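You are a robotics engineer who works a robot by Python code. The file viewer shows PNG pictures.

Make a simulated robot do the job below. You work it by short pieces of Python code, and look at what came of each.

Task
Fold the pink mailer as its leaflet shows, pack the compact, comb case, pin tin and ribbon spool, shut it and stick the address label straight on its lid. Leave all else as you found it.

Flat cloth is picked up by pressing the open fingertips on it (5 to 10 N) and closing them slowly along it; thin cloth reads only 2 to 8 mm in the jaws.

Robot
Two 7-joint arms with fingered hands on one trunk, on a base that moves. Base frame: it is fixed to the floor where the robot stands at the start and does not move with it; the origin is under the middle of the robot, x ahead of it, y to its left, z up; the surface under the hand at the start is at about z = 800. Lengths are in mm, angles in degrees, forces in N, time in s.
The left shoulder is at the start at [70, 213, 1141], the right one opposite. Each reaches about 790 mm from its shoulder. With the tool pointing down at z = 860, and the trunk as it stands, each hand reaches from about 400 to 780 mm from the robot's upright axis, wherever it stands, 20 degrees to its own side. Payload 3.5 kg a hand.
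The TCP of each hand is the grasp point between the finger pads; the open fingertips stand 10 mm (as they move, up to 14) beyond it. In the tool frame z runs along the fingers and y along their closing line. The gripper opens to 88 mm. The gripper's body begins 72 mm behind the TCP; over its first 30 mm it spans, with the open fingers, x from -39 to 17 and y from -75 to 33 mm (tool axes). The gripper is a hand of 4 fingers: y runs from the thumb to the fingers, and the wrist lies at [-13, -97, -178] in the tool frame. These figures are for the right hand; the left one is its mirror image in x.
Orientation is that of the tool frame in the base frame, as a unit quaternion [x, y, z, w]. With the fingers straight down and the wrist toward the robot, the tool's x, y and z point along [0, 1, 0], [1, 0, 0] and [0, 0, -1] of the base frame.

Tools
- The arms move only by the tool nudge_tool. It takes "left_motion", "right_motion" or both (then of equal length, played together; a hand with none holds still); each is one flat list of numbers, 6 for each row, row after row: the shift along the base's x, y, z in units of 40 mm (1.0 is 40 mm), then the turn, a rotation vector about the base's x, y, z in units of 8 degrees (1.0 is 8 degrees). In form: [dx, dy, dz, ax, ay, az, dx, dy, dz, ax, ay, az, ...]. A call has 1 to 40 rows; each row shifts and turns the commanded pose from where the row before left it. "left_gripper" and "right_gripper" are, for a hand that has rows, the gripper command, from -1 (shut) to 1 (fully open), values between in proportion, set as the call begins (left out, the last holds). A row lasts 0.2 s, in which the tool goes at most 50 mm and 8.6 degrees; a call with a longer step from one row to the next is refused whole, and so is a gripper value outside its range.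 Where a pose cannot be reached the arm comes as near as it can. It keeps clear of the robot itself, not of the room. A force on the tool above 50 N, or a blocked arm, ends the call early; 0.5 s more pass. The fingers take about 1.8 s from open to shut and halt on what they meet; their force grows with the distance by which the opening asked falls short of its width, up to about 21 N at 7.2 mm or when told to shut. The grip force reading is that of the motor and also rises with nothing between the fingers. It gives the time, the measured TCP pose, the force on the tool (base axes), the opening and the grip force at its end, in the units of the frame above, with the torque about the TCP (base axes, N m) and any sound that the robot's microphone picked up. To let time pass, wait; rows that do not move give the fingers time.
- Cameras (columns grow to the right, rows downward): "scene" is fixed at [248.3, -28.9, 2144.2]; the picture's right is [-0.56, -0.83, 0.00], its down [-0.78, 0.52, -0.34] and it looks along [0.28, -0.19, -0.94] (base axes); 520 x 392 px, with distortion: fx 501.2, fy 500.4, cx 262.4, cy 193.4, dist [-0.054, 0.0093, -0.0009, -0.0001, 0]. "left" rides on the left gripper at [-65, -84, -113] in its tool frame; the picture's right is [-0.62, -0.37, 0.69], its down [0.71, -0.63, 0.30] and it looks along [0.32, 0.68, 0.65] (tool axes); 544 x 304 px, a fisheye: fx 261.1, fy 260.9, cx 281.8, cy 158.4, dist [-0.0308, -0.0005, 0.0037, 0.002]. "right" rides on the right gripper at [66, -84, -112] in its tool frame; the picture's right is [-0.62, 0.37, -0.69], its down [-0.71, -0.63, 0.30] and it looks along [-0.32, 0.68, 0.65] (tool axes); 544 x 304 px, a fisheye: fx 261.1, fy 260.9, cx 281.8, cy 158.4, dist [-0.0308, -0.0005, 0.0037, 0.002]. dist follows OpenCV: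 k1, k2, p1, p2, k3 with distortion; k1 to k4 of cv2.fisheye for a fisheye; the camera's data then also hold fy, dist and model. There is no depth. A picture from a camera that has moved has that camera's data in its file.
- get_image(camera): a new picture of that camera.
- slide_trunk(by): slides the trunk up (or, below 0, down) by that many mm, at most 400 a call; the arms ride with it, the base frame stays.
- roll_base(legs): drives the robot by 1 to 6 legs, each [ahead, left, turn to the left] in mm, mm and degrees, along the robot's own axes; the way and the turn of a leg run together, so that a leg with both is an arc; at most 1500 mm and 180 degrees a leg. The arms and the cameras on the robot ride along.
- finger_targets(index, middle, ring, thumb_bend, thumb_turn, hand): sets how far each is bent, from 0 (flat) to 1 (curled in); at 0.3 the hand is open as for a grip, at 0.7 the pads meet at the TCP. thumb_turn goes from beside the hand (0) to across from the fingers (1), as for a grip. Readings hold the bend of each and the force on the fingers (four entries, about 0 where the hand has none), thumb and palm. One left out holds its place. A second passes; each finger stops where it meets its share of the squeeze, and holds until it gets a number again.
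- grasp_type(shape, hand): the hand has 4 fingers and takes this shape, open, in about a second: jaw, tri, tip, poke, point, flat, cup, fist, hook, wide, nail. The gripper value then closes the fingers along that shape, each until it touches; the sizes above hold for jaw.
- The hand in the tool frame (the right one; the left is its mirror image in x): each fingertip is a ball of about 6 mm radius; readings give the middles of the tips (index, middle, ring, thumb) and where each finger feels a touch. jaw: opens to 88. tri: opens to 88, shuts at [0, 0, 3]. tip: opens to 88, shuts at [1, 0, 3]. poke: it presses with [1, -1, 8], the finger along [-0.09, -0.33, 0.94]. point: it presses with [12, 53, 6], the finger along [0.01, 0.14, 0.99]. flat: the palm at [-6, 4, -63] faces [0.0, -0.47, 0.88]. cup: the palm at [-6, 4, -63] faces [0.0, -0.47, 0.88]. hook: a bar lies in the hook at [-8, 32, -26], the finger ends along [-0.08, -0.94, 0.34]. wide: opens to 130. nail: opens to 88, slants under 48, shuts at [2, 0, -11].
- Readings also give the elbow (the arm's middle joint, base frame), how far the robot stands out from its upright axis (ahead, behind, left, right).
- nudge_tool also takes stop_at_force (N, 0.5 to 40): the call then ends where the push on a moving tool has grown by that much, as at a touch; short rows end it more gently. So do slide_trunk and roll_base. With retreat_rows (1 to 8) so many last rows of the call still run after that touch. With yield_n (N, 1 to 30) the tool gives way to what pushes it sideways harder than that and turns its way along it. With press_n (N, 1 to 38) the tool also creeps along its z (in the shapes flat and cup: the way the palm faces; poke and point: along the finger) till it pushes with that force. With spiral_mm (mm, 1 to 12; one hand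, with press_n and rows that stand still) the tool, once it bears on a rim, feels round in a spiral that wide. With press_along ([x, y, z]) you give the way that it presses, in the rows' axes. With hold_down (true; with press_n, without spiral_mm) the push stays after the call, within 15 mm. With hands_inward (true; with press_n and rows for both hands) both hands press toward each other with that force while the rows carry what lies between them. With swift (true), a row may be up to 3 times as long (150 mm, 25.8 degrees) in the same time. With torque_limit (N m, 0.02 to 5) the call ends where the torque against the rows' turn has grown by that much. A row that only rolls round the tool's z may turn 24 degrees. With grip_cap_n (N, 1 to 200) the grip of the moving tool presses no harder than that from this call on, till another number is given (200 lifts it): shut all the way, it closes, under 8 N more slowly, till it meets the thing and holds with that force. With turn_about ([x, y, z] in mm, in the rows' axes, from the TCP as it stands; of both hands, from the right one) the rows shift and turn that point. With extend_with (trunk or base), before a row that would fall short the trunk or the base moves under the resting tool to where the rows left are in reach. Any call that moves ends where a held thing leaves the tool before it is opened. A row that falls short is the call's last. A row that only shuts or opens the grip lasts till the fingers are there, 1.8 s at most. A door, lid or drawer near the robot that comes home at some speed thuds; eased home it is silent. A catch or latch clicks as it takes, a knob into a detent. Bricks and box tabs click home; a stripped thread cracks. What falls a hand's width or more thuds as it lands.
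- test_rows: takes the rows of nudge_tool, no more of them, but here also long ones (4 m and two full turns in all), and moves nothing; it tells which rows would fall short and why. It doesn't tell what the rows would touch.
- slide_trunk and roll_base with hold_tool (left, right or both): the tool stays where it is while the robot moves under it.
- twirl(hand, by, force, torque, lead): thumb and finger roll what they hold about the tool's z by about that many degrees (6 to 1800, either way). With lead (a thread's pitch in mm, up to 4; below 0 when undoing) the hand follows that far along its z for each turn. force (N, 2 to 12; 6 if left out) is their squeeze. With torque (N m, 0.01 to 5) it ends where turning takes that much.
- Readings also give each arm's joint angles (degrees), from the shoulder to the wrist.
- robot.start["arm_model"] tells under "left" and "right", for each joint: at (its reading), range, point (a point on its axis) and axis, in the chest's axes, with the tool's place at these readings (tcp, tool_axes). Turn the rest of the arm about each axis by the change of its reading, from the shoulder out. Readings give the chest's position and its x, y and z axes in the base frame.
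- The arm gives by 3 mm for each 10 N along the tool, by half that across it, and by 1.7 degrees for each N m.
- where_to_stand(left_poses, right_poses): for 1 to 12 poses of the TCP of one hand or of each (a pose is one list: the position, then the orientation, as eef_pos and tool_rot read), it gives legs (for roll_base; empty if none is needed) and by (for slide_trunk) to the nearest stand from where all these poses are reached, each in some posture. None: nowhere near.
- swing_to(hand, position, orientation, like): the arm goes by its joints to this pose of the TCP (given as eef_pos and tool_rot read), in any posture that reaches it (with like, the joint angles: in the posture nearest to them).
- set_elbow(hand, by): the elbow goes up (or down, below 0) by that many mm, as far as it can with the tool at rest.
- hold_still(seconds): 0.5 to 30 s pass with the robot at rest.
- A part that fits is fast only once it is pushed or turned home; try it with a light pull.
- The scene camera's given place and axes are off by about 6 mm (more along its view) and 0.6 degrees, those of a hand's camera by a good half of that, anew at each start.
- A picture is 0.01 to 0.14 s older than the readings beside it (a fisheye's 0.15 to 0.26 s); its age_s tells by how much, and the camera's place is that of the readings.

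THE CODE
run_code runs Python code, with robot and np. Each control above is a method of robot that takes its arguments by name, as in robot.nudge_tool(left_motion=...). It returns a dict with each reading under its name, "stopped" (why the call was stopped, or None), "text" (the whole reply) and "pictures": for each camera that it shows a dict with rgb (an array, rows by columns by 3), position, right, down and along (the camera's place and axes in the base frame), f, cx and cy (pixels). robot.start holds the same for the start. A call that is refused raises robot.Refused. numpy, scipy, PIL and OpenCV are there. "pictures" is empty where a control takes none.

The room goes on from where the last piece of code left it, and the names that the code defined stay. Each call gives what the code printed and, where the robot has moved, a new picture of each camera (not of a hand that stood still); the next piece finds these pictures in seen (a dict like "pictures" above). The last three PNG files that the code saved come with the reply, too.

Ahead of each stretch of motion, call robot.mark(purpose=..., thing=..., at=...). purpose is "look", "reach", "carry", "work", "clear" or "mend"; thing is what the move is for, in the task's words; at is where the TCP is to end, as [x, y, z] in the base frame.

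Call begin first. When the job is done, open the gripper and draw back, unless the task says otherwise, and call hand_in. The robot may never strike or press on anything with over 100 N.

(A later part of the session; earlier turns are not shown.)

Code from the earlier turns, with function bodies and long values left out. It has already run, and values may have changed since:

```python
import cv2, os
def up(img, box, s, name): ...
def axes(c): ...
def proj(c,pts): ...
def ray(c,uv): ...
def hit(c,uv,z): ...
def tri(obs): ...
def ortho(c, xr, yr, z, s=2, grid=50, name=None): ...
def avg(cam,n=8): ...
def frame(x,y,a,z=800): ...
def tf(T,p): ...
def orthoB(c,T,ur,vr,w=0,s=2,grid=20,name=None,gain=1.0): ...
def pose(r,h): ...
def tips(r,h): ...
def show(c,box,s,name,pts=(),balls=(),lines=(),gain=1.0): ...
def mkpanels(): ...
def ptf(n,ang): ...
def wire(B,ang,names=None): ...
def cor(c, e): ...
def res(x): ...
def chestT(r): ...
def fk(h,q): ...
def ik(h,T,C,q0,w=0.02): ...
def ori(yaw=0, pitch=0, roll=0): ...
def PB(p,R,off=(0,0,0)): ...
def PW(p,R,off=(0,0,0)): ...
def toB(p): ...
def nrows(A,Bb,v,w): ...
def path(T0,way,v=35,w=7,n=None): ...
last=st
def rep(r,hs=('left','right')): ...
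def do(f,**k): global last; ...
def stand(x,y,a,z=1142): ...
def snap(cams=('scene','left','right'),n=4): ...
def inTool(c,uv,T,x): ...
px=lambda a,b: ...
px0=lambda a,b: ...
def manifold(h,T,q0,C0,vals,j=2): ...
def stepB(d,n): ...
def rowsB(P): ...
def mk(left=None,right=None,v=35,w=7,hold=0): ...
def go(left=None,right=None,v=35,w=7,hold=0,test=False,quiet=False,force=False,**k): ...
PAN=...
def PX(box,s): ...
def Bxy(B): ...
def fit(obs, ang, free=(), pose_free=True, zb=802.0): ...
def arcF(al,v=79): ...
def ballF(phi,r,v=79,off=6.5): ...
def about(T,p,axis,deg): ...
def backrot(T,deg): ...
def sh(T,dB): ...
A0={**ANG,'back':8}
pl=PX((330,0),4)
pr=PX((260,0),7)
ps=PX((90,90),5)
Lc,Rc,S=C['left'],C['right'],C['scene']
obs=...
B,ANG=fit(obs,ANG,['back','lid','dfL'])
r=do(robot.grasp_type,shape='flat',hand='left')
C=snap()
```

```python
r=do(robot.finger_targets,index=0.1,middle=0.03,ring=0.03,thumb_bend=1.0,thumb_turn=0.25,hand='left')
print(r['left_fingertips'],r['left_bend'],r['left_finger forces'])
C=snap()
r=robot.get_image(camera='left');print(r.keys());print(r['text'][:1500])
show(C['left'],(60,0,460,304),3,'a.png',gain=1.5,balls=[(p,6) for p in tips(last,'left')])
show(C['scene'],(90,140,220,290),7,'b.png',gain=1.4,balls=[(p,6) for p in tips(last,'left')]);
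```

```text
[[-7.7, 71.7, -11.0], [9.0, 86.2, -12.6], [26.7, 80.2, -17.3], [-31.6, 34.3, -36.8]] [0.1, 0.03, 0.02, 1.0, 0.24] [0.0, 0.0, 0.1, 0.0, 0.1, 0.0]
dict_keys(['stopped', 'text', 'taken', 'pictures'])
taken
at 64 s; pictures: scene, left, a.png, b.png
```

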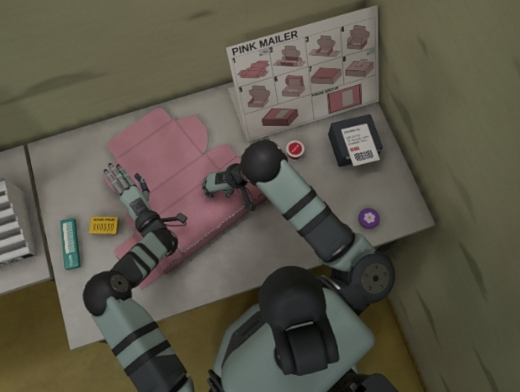

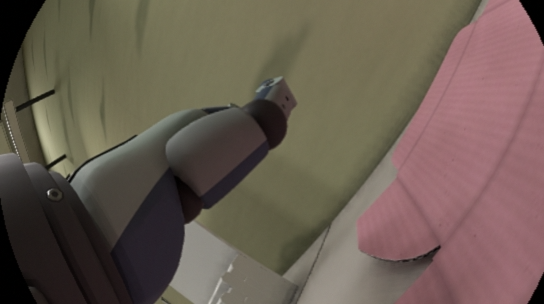

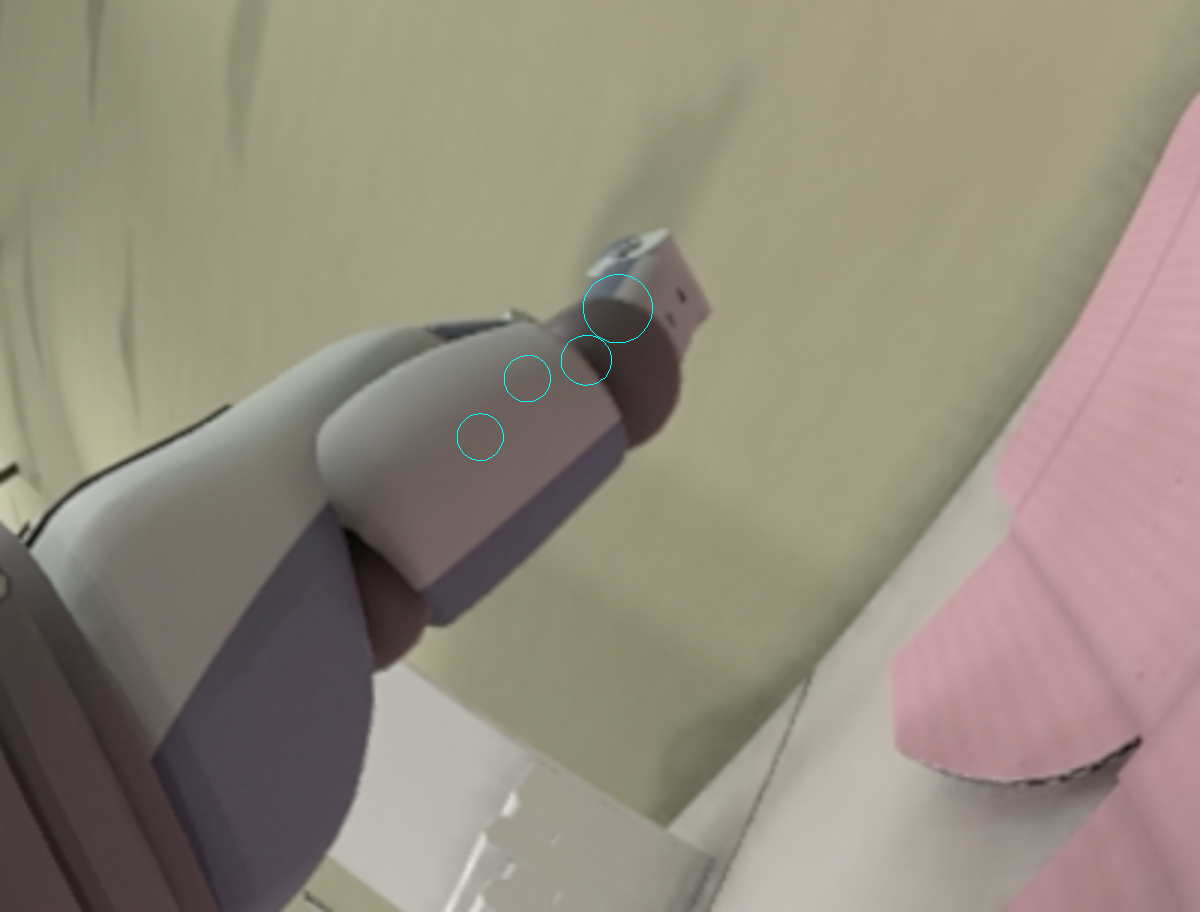

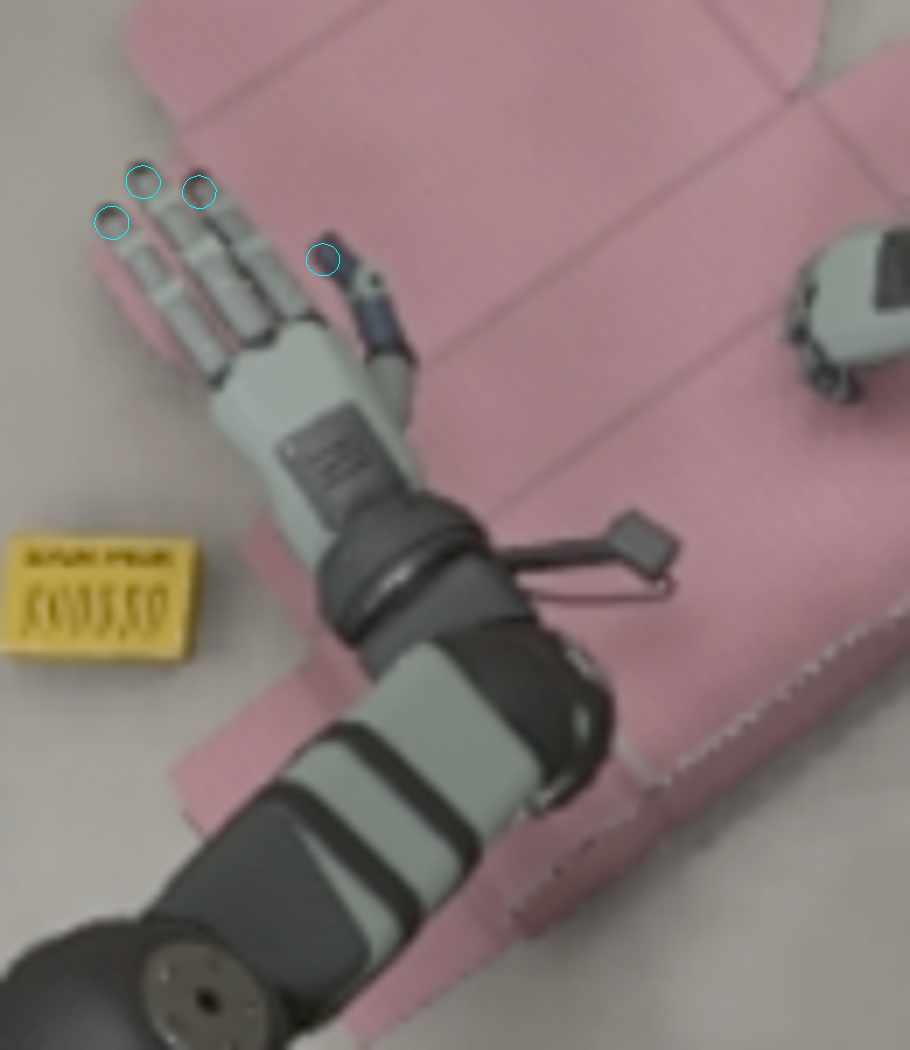

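```python
def chain(pts,r,n=3):
    pts=np.array(pts,float);o=[]
    for a,b in zip(pts[:-1],pts[1:]): o+=[(*(a+(b-a)*t),r) for t in np.linspace(0,1,n,endpoint=False)]
    return o+[(*pts[-1],r)]
BODY={'palm':[(x,y,z,12) for x in(-4,10,24) for y,z in((22,-60),(5,-72),(-12,-85),(-28,-97))],'wrist':[(13,-50,-115,34),(13,-66,-136,34),(13,-97,-178,42)],'cam':[(-68,-91,-120,18),(-42,-84,-127,7),(-22,-78,-134,7)]}
FLAT={'index':chain([(-6,27,-52),(-7,47.5,-32),(-7.4,62,-20.5),(-7.7,71.7,-11)],6.3),'middle':chain([(9,28,-54),(9,86,-12.6)],6.3,8),'ring':chain([(24,25,-54),(26.7,80,-17.3)],6.3,8),
'thumb':chain([(-38,-3,-55),(-41,18,-43),(-31.6,34.3,-36.8)],7.5)+chain([(-14,-28,-80),(-33,-10,-61)],13),**BODY}
def sdpanel(n,ang,P,Bm=None):
    T=np.linalg.inv((B if Bm is None else Bm)@ptf(n,ang));q=tf(T,P);poly=np.array(PAN[n][3],np.float32)
    d2=np.array([-cv2.pointPolygonTest(poly,(float(a),float(b)),True) for a,b,_ in q]);dz=np.abs(q[:,2]+0.35)-1.35
    return np.where((d2<0)&(dz<0),np.maximum(d2,dz),np.hypot(np.maximum(d2,0),np.maximum(dz,0)))*1.0, q[:,2]
def clear(T,model,ang,hand='left',names=None,thr=6,extra=()):
    out=[]
    for part,sp in model.items():
        sp=np.array(sp,float).copy()
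        if hand=='right': sp[:,0]*=-1
        P=tf(T,sp[:,:3])
        for n in (names or PAN):
            dd,z=sdpanel(n,ang,P);dd=dd-sp[:,3];i=dd.argmin()
            if dd[i]<thr: out.append(f"{part}/{n}:{dd[i]:.0f}{'i' if z[i]>0 else 'o'}")
        dd=P[:,2]-sp[:,3]-800.5
        if dd.min()<thr: out.append(f"{part}/table:{dd.min():.0f}")
        for nm,c,r_,h in extra:
            dd=np.hypot(np.maximum(np.linalg.norm(P[:,:2]-c,axis=1)-r_,0),np.maximum(P[:,2]-800-h,0))-sp[:,3]
            if dd.min()<thr: out.append(f"{part}/{nm}:{dd.min():.0f}")
    return out
TIN=[('tin',tf(B,[u,v,0])[:2],30,25) for u,v in((122,218),(148,249))]
IDX=np.array([-7.7,71.7,-11])
def lidpt(th,rho,v,off=8.7):
    a=np.radians(th);return (74.1+rho*np.cos(a)+off*np.sin(a),v,1+rho*np.sin(a)-off*np.cos(a))
plan=[(1.8,17,(165,166,7),(-50,8,-3)),(1.8,20,(180,148,5.5),(-52,8,-3)),(1.8,28,(192,130,5.5),(-55,8,-3)),(6,28,lidpt(6,120,120),(-58,10,0)),(12,22,lidpt(12,120,112),(-62,12,0)),(20,20,lidpt(20,120,108),(-68,12,0)),(30,20,lidpt(30,120,108),(-75,12,0)),(45,20,lidpt(45,120,108),(-85,12,0)),(60,20,lidpt(60,120,108),(-90,12,0)),(75,20,lidpt(75,120,108),(-92,12,0)),(93,20,lidpt(93,120,108),(-92,12,0))]
q=np.array(last['left_joint angles'])
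for th,df,p,o in plan:
    T=PB(p,ori(*o),IDX);q,e,pp=ik('left',T,chestT(last),q)
    print(th,np.round(p),o,q.round(),round(e,1),clear(T,FLAT,{**ANG,'back':th,'lid':0,'dfL':df},extra=TIN))
```

```text
1.8 [165 166   7] (-50, 8, -3) [ 95.  18.  23.  60. -20. -20. -61.] 0.0 ['index/table:2', 'index/tin:1', 'middle/table:5', 'thumb/tin:0']
1.8 [180. 148.   6.] (-52, 8, -3) [ 90.  15.  26.  51. -19. -25. -60.] 0.0 ['index/dfL:3o', 'index/table:1', 'middle/dfL:-0o', 'middle/table:3', 'ring/dfL:6o']
1.8 [192. 130.   6.] (-55, 8, -3) [ 85.  11.  29.  38. -19. -33. -60.] 0.0 ['index/dfL:-2o', 'index/table:1', 'middle/dfL:-3o', 'middle/table:3', 'ring/dfL:4o']
6 [194. 120.   5.] (-58, 10, 0) [ 82.   9.  30.  34. -21. -33. -63.] 0.0 ['index/dfL:0o', 'index/table:0', 'middle/dfL:0o', 'middle/table:4', 'thumb/dfL:4o', 'thumb/tin:5']
12 [193. 112.  17.] (-62, 12, 0) [ 79.   8.  35.  25. -21. -41. -66.] 0.0 ['index/lid:4o', 'index/dfL:-7o', 'middle/lid:1o', 'middle/dfL:-7o', 'ring/dfL:-1o', 'thumb/dfL:-0i']
20 [190. 108.  34.] (-68, 12, 0) [ 76.   4.  51.  11.  -1. -57. -90.] 1.3 ['index/lid:1o', 'index/dfL:-7o', 'middle/lid:1o', 'middle/dfL:-7i', 'ring/dfL:-2o', 'thumb/dfL:1i', 'palm/dfL:2i']
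30 [182. 108.  53.] (-75, 12, 0) [ 78.   4.  51.  11.  -0. -63. -94.] 9.8 ['index/lid:1o', 'index/dfL:-7i', 'middle/lid:2o', 'middle/dfL:-5o', 'ring/dfL:4o', 'thumb/dfL:1i', 'palm/dfL:-3i']
45 [165. 108.  80.] (-85, 12, 0) [ 81.   4.  50.  11.  -0. -71. -98.] 18.5 ['index/lid:1o', 'index/dfL:-4o', 'middle/dfL:5o', 'thumb/dfL:-1i', 'palm/dfL:-6o']
60 [142. 108. 101.] (-90, 12, 0) [  83.    4.   49.   11.   -0.  -77. -100.] 10.1 ['index/lid:1o', 'index/dfL:1o', 'thumb/dfL:-4i', 'palm/dfL:0o']
75 [114. 108. 115.] (-92, 12, 0) [  91.   12.   48.   33.    0.  -70. -100.] 0.0 ['index/lid:1o', 'index/dfL:1o', 'thumb/dfL:-7i']
93 [ 77. 108. 121.] (-92, 12, 0) [ 100.   21.   46.   58.    1.  -57. -101.] 0.0 ['index/lid:1o', 'index/dfL:1o', 'thumb/dfL:-7o']
at 64 s; pictures: none, as the robot has not moved
```

```python
plan=[(1.8,17,(168,163,8),(-48,6,-3)),(1.8,20,(180,148,5.5),(-50,8,-3)),(1.8,26,(191,134,5.5),(-53,9,-3)),(6,28,lidpt(6,122,130,3),(-55,12,0)),(12,28,lidpt(12,122,127,2),(-58,15,0)),(20,26,lidpt(20,122,125,2),(-62,17,0)),(30,25,lidpt(30,122,123,2),(-68,18,0)),(45,24,lidpt(45,122,122,2),(-78,18,0)),(60,22,lidpt(60,122,122,3),(-86,16,0)),(75,20,lidpt(75,122,122,3),(-92,14,0)),(93,20,lidpt(93,122,122,3),(-98,12,0))]
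q=np.array(last['left_joint angles']);WA=[]
for th,df,p,o in plan:
    T=PB(p,ori(*o),IDX);q,e,pp=ik('left',T,chestT(last),q);WA.append(T)
    print(th,np.round(p),o,q.round(),round(e,1),clear(T,FLAT,{**ANG,'back':th,'lid':0,'dfL':df},extra=TIN))
pre=[PB((175,160,70),ori(-35,15,3),IDX),PB((166,166,30),ori(-46,6,-3),IDX)]
for T in pre: print(clear(T,FLAT,ANG,extra=TIN))
go(left=pre+WA,test=True,v=25)
```

```text
1.8 [168 163   8] (-48, 6, -3) [ 96.  17.  24.  62. -16. -18. -60.] 0.0 ['index/table:3', 'index/tin:6', 'middle/dfL:5o', 'middle/table:5', 'thumb/tin:5']
1.8 [180. 148.   6.] (-50, 8, -3) [ 92.  15.  26.  54. -18. -22. -60.] 0.0 ['index/dfL:3o', 'index/table:1', 'middle/dfL:0o', 'middle/table:3']
1.8 [191. 134.   6.] (-53, 9, -3) [ 86.  12.  29.  43. -19. -29. -61.] 0.0 ['index/dfL:-0o', 'index/table:1', 'middle/dfL:-1o', 'middle/table:4', 'ring/dfL:5o']
6 [196. 130.  11.] (-55, 12, 0) [ 85.  12.  29.  42. -21. -27. -63.] 0.0 ['index/dfL:2o', 'index/table:6', 'middle/dfL:2o']
12 [194. 127.  24.] (-58, 15, 0) [ 84.  13.  32.  38. -25. -31. -65.] 0.0 ['index/dfL:1o', 'middle/dfL:1o']
20 [189. 125.  41.] (-62, 17, 0) [ 82.  13.  35.  34. -27. -37. -66.] 0.0 ['index/dfL:-1o', 'middle/dfL:0o']
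30 [181. 123.  60.] (-68, 18, 0) [ 80.  13.  40.  26. -27. -49. -70.] 0.0 ['index/dfL:-2o', 'middle/dfL:2o']
45 [162. 122.  86.] (-78, 18, 0) [ 78.   9.  52.  15. -13. -67. -86.] 0.1 ['index/dfL:-0o', 'middle/dfL:5o', 'thumb/dfL:6i']
60 [138. 122. 105.] (-86, 16, 0) [ 82.  10.  50.  17. -14. -74. -88.] 0.0 ['index/dfL:1o', 'thumb/dfL:3i']
75 [109. 122. 118.] (-92, 14, 0) [ 90.  15.  43.  33. -19. -70. -86.] 0.0 ['index/dfL:0o', 'thumb/dfL:-0i']
93 [ 71. 122. 123.] (-98, 12, 0) [ 98.  17.  36.  48. -21. -67. -88.] 0.0 ['index/dfL:0o', 'thumb/dfL:-1o']
[]
[]
19 every row is in reach
at 64 s; pictures: scene
```

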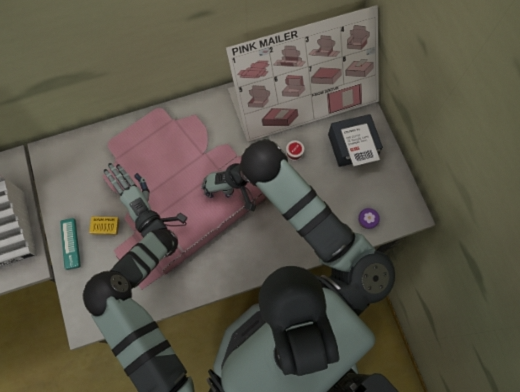

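```python
robot.mark(purpose='mend',thing='pink mailer back wall',at=WA[2][:3,3].round().tolist())
go(left=[PB((172,160,75),ori(-35,15,3),IDX),PB((163,167,30),ori(-45,5,-3),IDX),PB((165,165,10),ori(-47,5,-3),IDX)],v=28)
go(left=WA[1:3],v=7,hold=2,stop_at_force=6);print(last['left_fingertips'])
C=snap()
show(C['right'],(260,0,420,150),7,'b.png',gain=1.3,lines=wire(B,ANG))
show(C['left'],(150,0,450,304),3,'a.png',gain=1.3);
```

```text
t 66.2 stopped: None
left W [779.3 113.1 794.7] B [123.4 220.8  -7.3] ypr [-47.1   5.1  -2.8] F [0.3, 0.1, -1.1] open 37.4 ff [0.1, 0.0, 0.1, 0.0, 0.0, 0.0]
   tipsB [[166.1, 164.3, 10.4], [188.2, 165.2, 12.5], [197.0, 182.0, 15.8], [121.5, 178.4, 35.0]] q [99.5, 3.6, -6.4, 61.0, -39.9, -8.0, -34.8] elb [511.2, 184.3, 1160.6]
  > right_touch: [[8.5, 24.3, 8.7], [-7.0, 21.6, 9.7], -, [2.8, -25.7, 9.9]]
t 68.9 stopped: None
left W [815.   90.2 783.8] B [156.7 194.5 -18.2] ypr [-52.9   9.   -2.9] F [-0.7, 0.5, -1.2] open 37.0 ff [0.0, 1.5, 0.1, 0.1, 0.0, 0.0]
   tipsB [[192.7, 135.1, 4.2], [215.2, 133.1, 10.1], [225.0, 149.9, 10.0], [148.8, 154.8, 26.0]] q [85.2, 5.3, 1.4, 33.7, -42.6, -20.6, -33.1] elb [505.5, 192.0, 1092.5]
  > left_mean force: [-1.4, 0.98, -0.43]
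  > left_touch: [-, [5.5, 67.0, -48.0], -, -]
  > right_mean force: [3.87, -1.52, 28.02]
  > right_touch: [[8.0, 23.4, 10.2], [-6.4, 21.2, 9.2], -, -]
[[-7.7, 71.7, -11.0], [8.8, 87.6, -15.3], [26.7, 80.2, -17.3], [-32.2, 33.4, -37.9]]
at 69 s; pictures: scene, left, b.png, a.png
```

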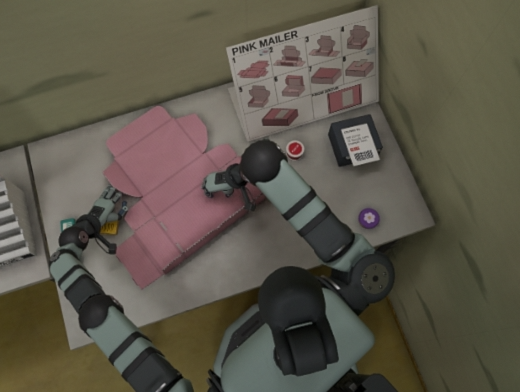

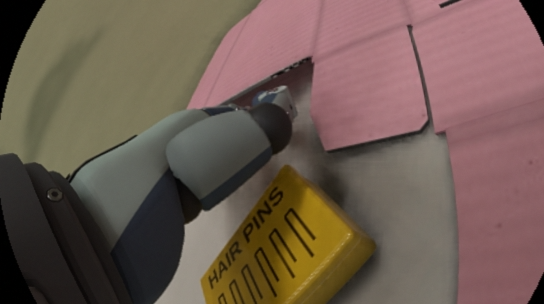

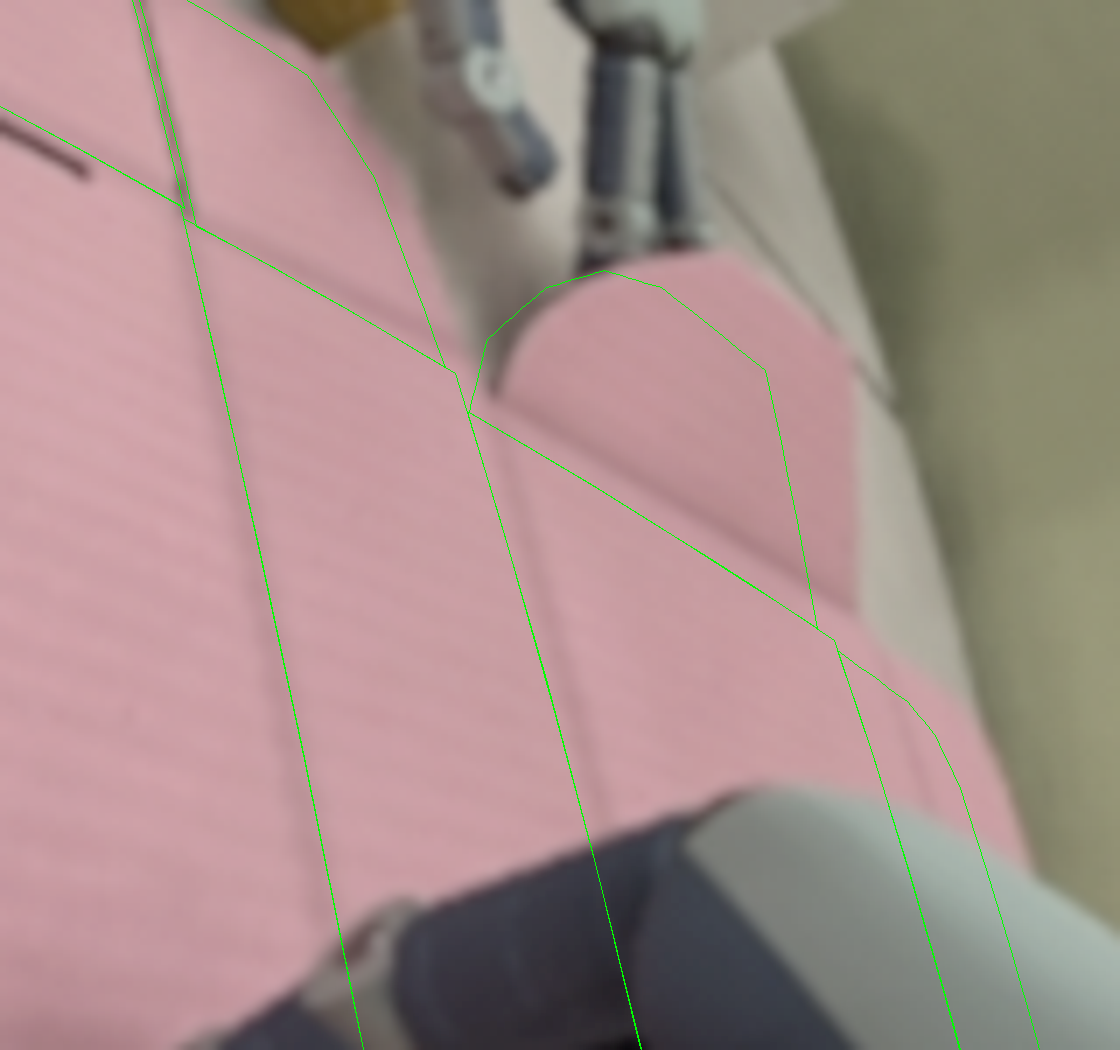

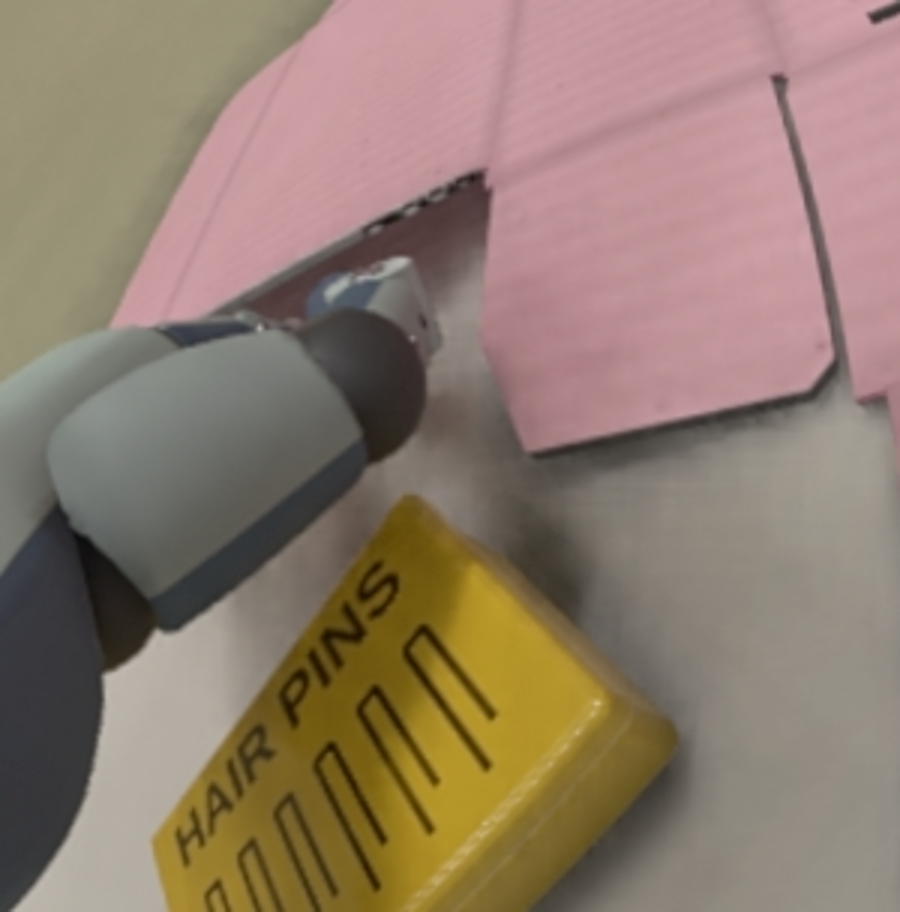

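```python
robot.mark(purpose='work',thing='pink mailer back wall',at=WA[-1][:3,3].round().tolist())
go(left=WA[3:8],v=12,w=4,hold=2);print(last['left_fingertips'])
C=snap()
A0={**ANG,'back':45,'dfL':25,'lid':0}
show(C['right'],(200,0,500,200),4,'b.png',gain=1.3,lines=wire(B,A0))
show(C['left'],(150,0,544,304),3,'a.png',gain=1.3,lines=wire(B,A0));
```

```text
t 71.5 stopped: None
left W [816.   82.7 856.8] B [157.  186.9  54.8] ypr [-77.8  17.8   0.1] F [1.3, 2.5, -1.0] open 36.2 ff [1.9, 1.7, 0.1, 0.0, 0.0, 0.1]
   tipsB [[162.4, 123.5, 85.7], [182.5, 112.0, 95.6], [198.1, 123.1, 95.9], [129.7, 160.3, 101.0]] q [78.1, 9.7, 47.6, 14.8, -24.6, -66.2, -75.8] elb [499.8, 194.7, 1065.9]
  > left_mean force: [1.47, 3.32, -2.08]
  > left_touch: [[-11.5, 72.7, -14.1], [5.0, 93.8, -16.5], -, -]
  > right_mean force: [2.94, -2.06, 29.17]
  > right_touch: [[8.0, 24.8, 9.9], [-6.7, 21.2, 9.8], -, [2.0, -27.2, 10.0]]
[[-8.1, 69.6, -10.1], [9.1, 87.3, -14.7], [26.7, 80.2, -17.3], [-32.2, 33.4, -37.9]]
at 72 s; pictures: scene, left, b.png, a.png
```

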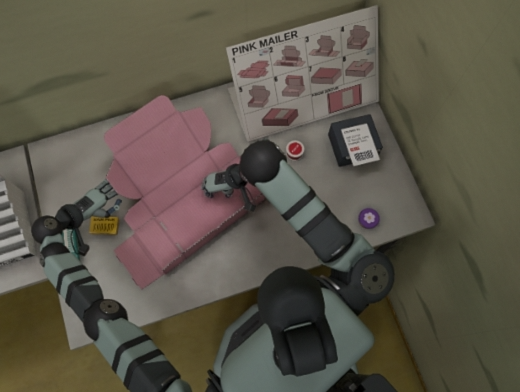

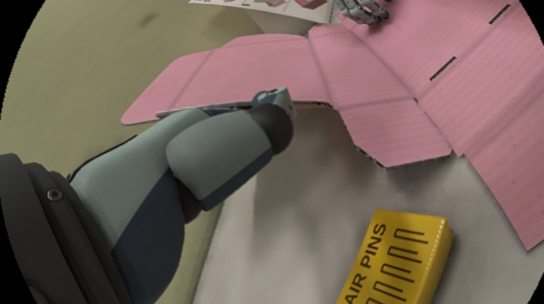

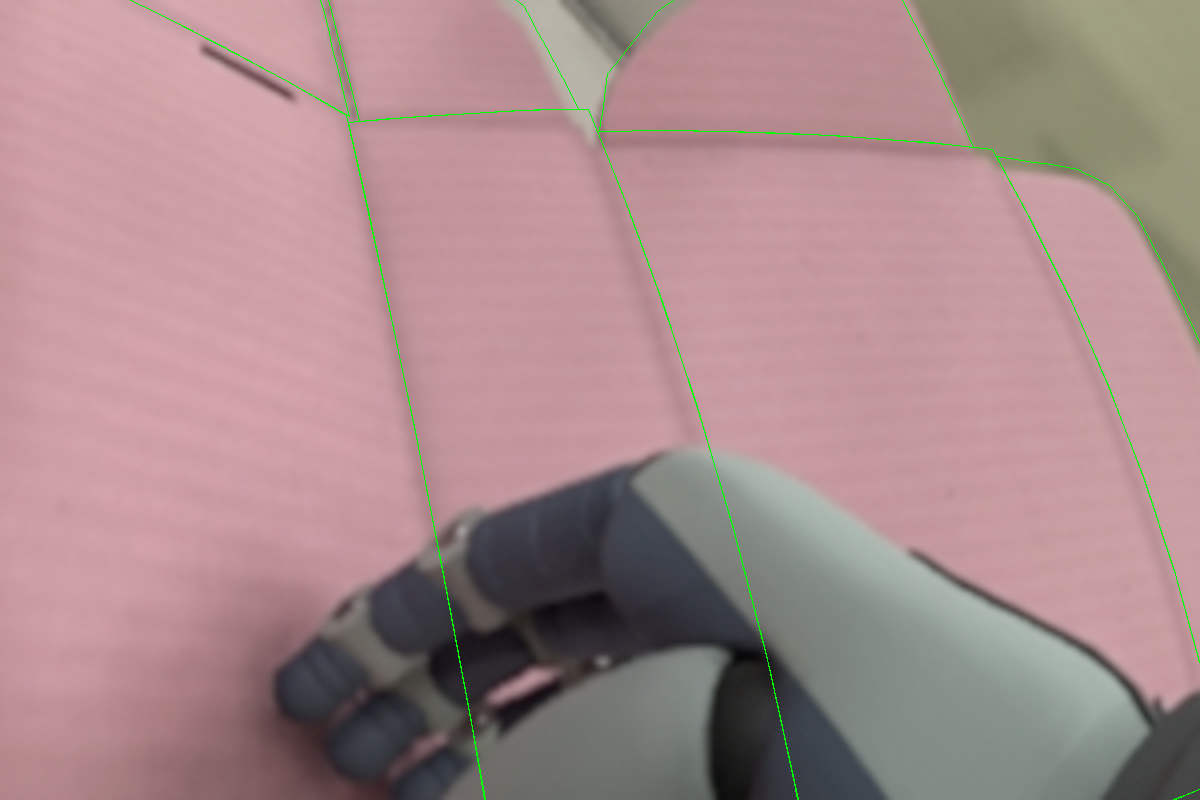

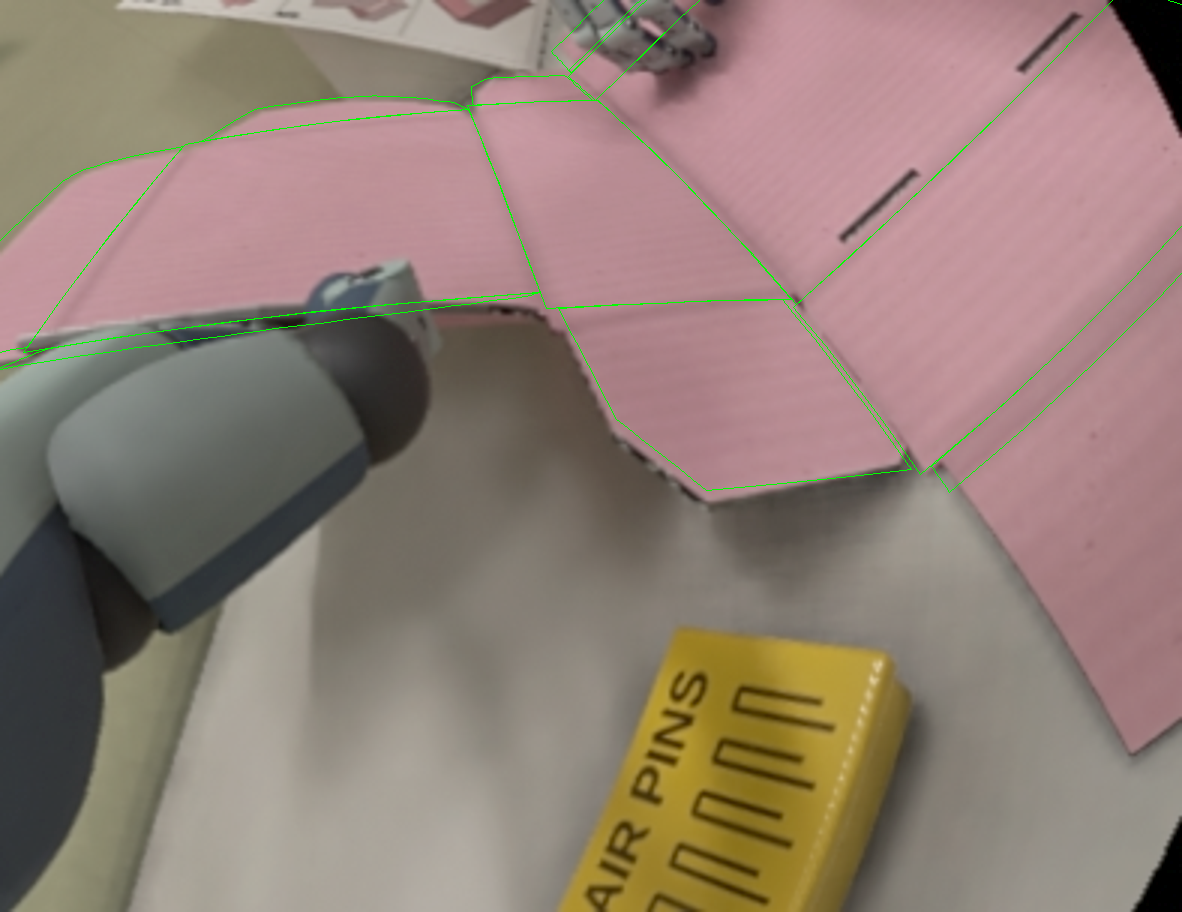

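```python
W=[PB(lidpt(th,122,v,3),ori(*o),IDX) for th,v,o in[(60,123,(-86,16,0)),(75,123,(-92,16,0)),(88,123,(-96,16,0)),(100,123,(-98,16,0))]]
go(left=W,v=18,w=4,hold=2);rep(last,['right'])
Ca=snap()
A0={**ANG,'back':97,'dfL':25,'lid':0}
show(Ca['left'],(150,0,544,304),3,'a.png',gain=1.3,lines=wire(B,A0))
show(Ca['scene'],(90,90,300,300),5,'c.png',lines=wire(B,A0),gain=1.3);
```

```text
t 73.8 stopped: None
left W [732.7  73.  891.7] B [ 73.2 185.4  89.7] ypr [-98.2  16.2  -0.1] F [1.2, 1.5, 0.8] open 38.8 ff [1.8, 0.1, 0.1, 0.0, 0.0, 0.0]
   tipsB [[57.7, 119.5, 122.8], [71.2, 105.7, 126.3], [89.3, 110.1, 128.7], [40.2, 169.4, 135.7]] q [96.6, 19.0, 30.7, 50.2, -38.7, -62.9, -76.6] elb [493.6, 243.6, 1154.9]
  > left_mean force: [1.37, 1.55, -0.47]
  > left_touch: [[-9.9, 81.1, -13.2], -, -, -]
  > right_mean force: [3.54, -1.83, 27.73]
  > right_touch: [[8.2, 23.5, 9.5], [-7.1, 20.7, 9.3], -, -]
t 73.8 stopped: None
right W [ 693.8 -184.2  813.1] B [  9.4 -66.8  11.1] ypr [46.9 -0.  -0.3] F [3.5, -1.7, 27.1] open 30.5 ff [22.1, 5.5, 0.1, 0.0, 0.0, 0.1]
   tipsB [[21.1, -47.5, 6.7], [31.5, -57.5, 7.6], [41.7, -65.8, 11.3], [-7.5, -84.6, 7.7]] q [116.6, -5.8, -18.8, 105.1, -45.2, 15.0, -44.6] elb [553.3, -236.7, 1254.8]
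  > left_mean force: [1.37, 1.55, -0.47]
  > left_touch: [[-9.9, 81.1, -13.2], -, -, -]
  > right_mean force: [3.54, -1.83, 27.73]
  > right_touch: [[8.2, 23.5, 9.5], [-7.1, 20.7, 9.3], -, -]
at 74 s; pictures: scene, right, left, a.png, c.png
```

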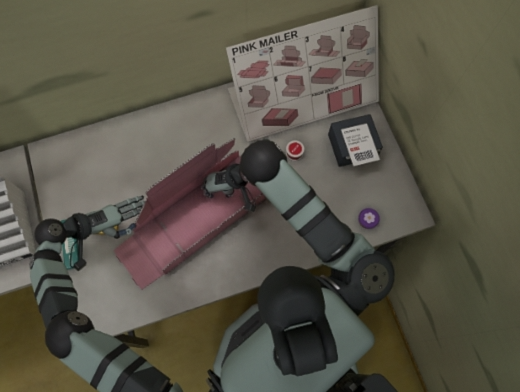

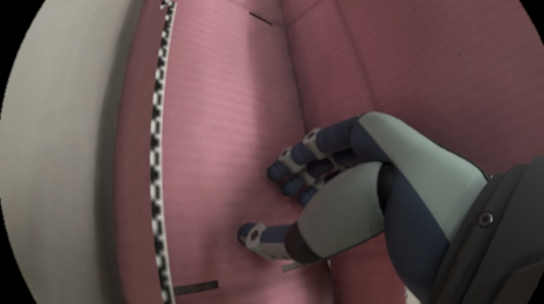

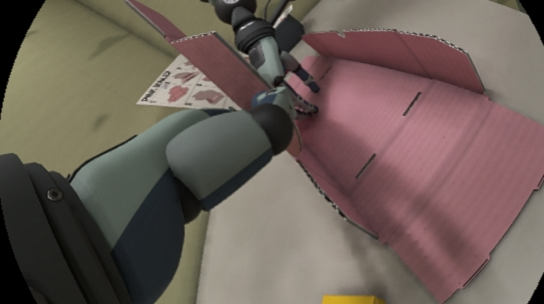

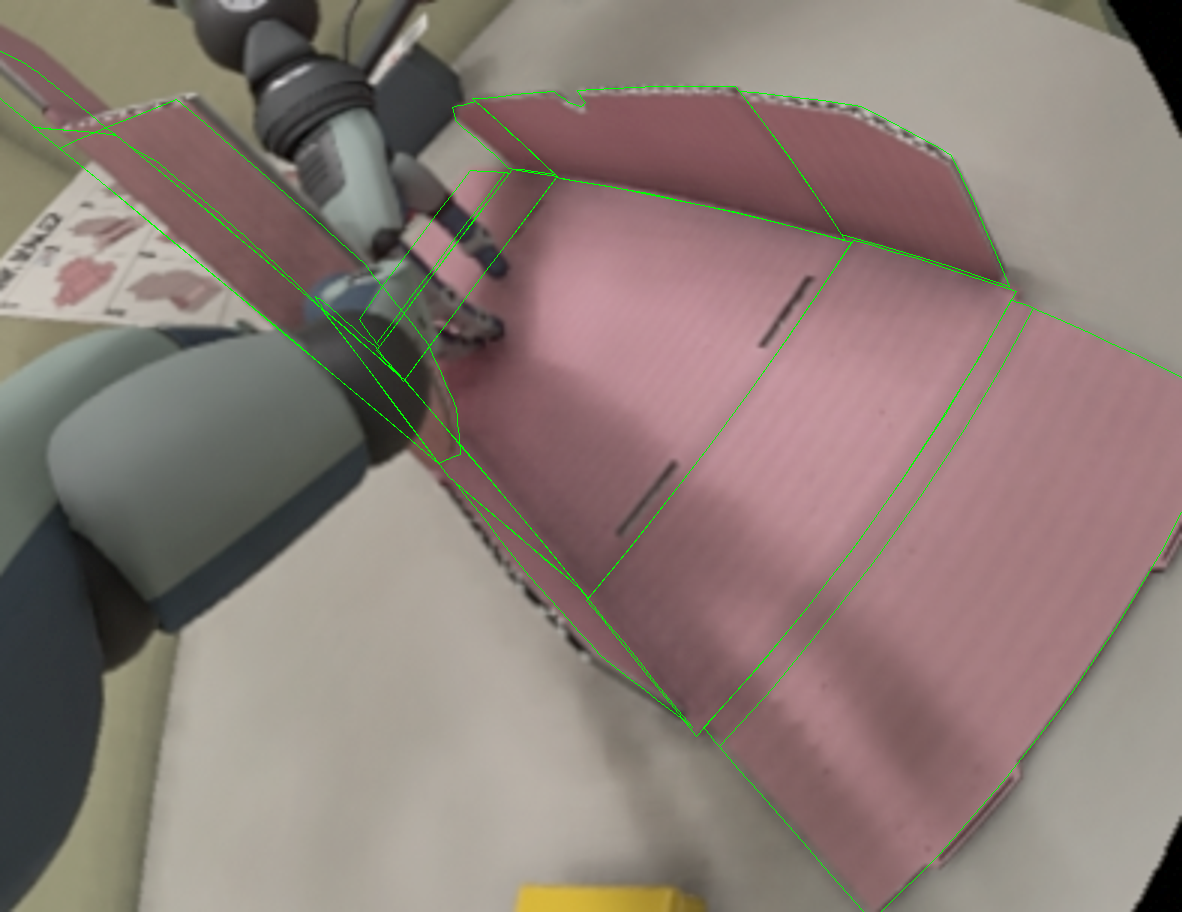

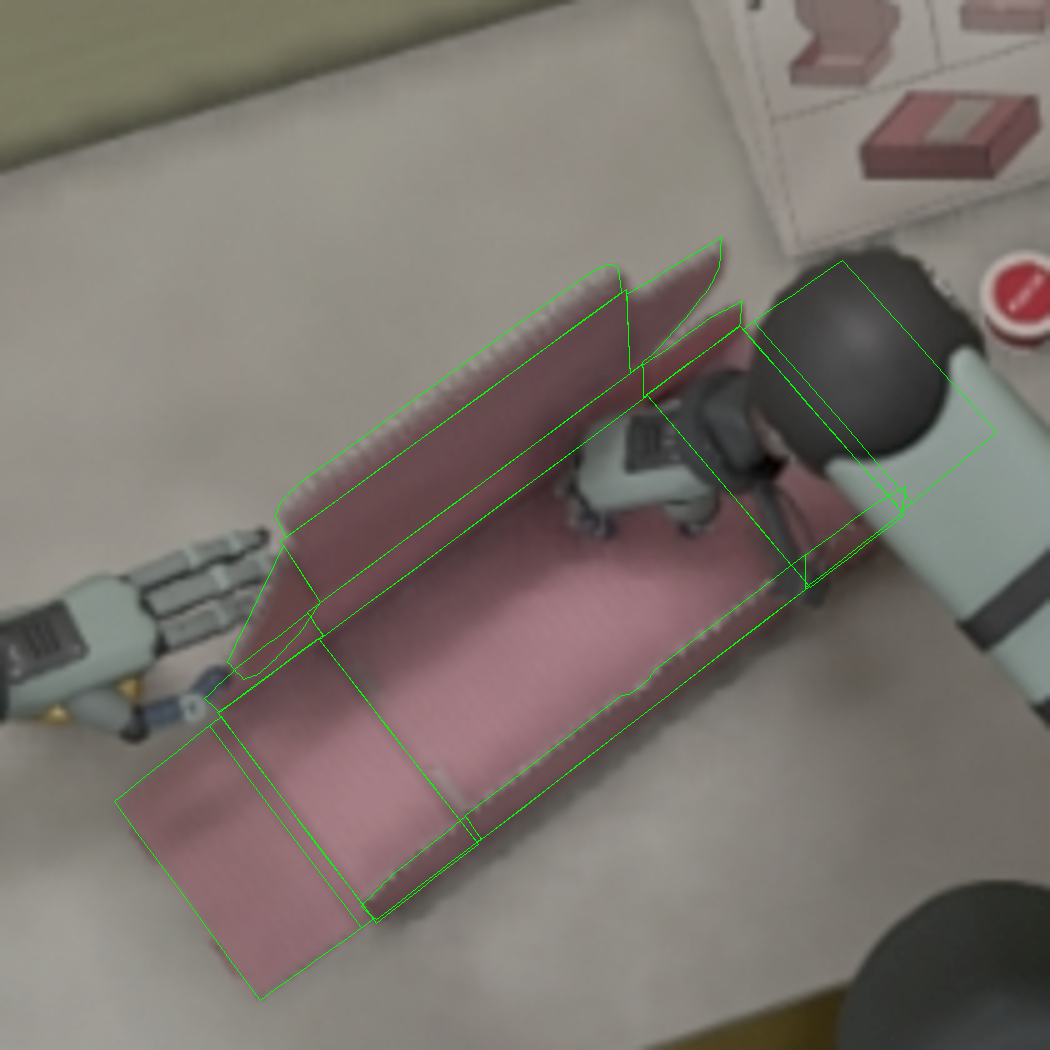

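```python
go(left=[PB(lidpt(th,122,v,3),ori(*o),IDX) for th,v,o in[(84,124,(-95,16,0)),(66,125,(-90,16,0))]],v=28,w=6)
TRh=PB((0,-222,13),ori(22,-1.5,0))
robot.mark(purpose='reach',thing='pink mailer right flap (hold down)',at=TRh[:3,3].round().tolist())
go(right=[PB((8,-75,26),ori(45,0,0)),PB((0,-205,26),ori(24,-1,0)),TRh],v=30,right_gripper=0.55)
r=do(robot.nudge_tool,right_motion=[0]*6*6,press_n=26,hold_down=True);rep(r)
C=snap()
A0={**ANG,'back':62,'dfL':20,'lid':0}
show(C['left'],(150,0,544,304),3,'a.png',gain=1.3,lines=wire(B,A0))
show(C['scene'],(90,90,310,300),5,'c.png',lines=wire(B,A0),gain=1.3);
```

```text
t 75.9 stopped: None
left W [790.7  84.5 883.4] B [132.  191.2  81.4] ypr [-90.   15.8  -0.4] F [0.4, 0.0, -0.4] open 41.9 ff [0.6, 0.0, 0.2, 0.0, 0.1, 0.1]
   tipsB [[126.0, 119.3, 122.9], [141.6, 111.8, 117.3], [158.9, 118.6, 119.6], [99.3, 169.2, 129.1]] q [81.9, 9.8, 48.5, 16.2, -20.3, -77.9, -83.9] elb [507.9, 195.7, 1084.0]
  > left_touch: [[-10.3, 86.9, -21.3], -, -, -]
  > right_touch: [[8.8, 23.7, 10.0], [-6.6, 21.3, 10.4], -, -]
t 77.6 stopped: None
right W [ 698.2 -334.7  812.4] B [  -0.9 -217.    10.4] ypr [22.8 -1.4  0.4] F [-2.2, 5.8, 22.2] open 69.0 ff [3.8, 18.4, 0.0, 0.0, 0.1, 0.1]
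   tipsB [[35.0, -195.4, 6.2], [41.5, -207.5, 7.2], [44.7, -222.2, 9.5], [-38.5, -232.5, 8.9]] q [116.8, 10.4, -29.2, 106.8, -44.7, 16.7, -40.2] elb [554.5, -325.2, 1255.5]
  > left_touch: [[-11.4, 89.1, -23.4], -, -, -]
  > right_touch: [[9.2, 46.5, 7.8], [-8.7, 44.0, 8.5], -, -]
t 79.3 stopped: None
left W [790.7  85.4 882.7] B [132.1 192.1  80.7] ypr [-89.9  15.9  -0.5] F [0.3, -1.0, 0.6] open 42.3 ff [0.5, 0.1, 0.1, 0.0, 0.0, 0.0]
   tipsB [[120.3, 117.1, 138.1], [141.9, 112.7, 116.8], [159.1, 119.7, 119.1], [100.6, 169.9, 129.6]] q [81.9, 9.9, 48.3, 16.4, -20.6, -77.6, -83.6] elb [507.8, 195.7, 1084.5]
right W [ 699.2 -334.6  812.3] B [ 1.00e-01 -2.17e+02  1.03e+01] ypr [22.9 -0.4  0.3] F [-2.6, 8.3, 25.8] open 69.1 ff [0.1, 26.7, 0.1, 0.0, 0.0, 0.1]
   tipsB [[35.5, -196.6, 6.6], [40.5, -211.3, 6.7], [45.7, -222.2, 10.1], [-37.4, -232.5, 8.1]] q [116.8, 10.7, -29.2, 106.7, -45.2, 17.3, -40.8] elb [553.8, -327.1, 1250.3]
  > left_mean force: [0.32, 0.17, -0.06]
  > left_touch: [[-14.3, 94.1, -33.1], -, -, -]
  > right_mean force: [-2.46, 7.92, 25.8]
  > right_touch: [-, [-8.0, 40.1, 9.3], -, -]
at 79 s; pictures: scene, right, left, a.png, c.png
```

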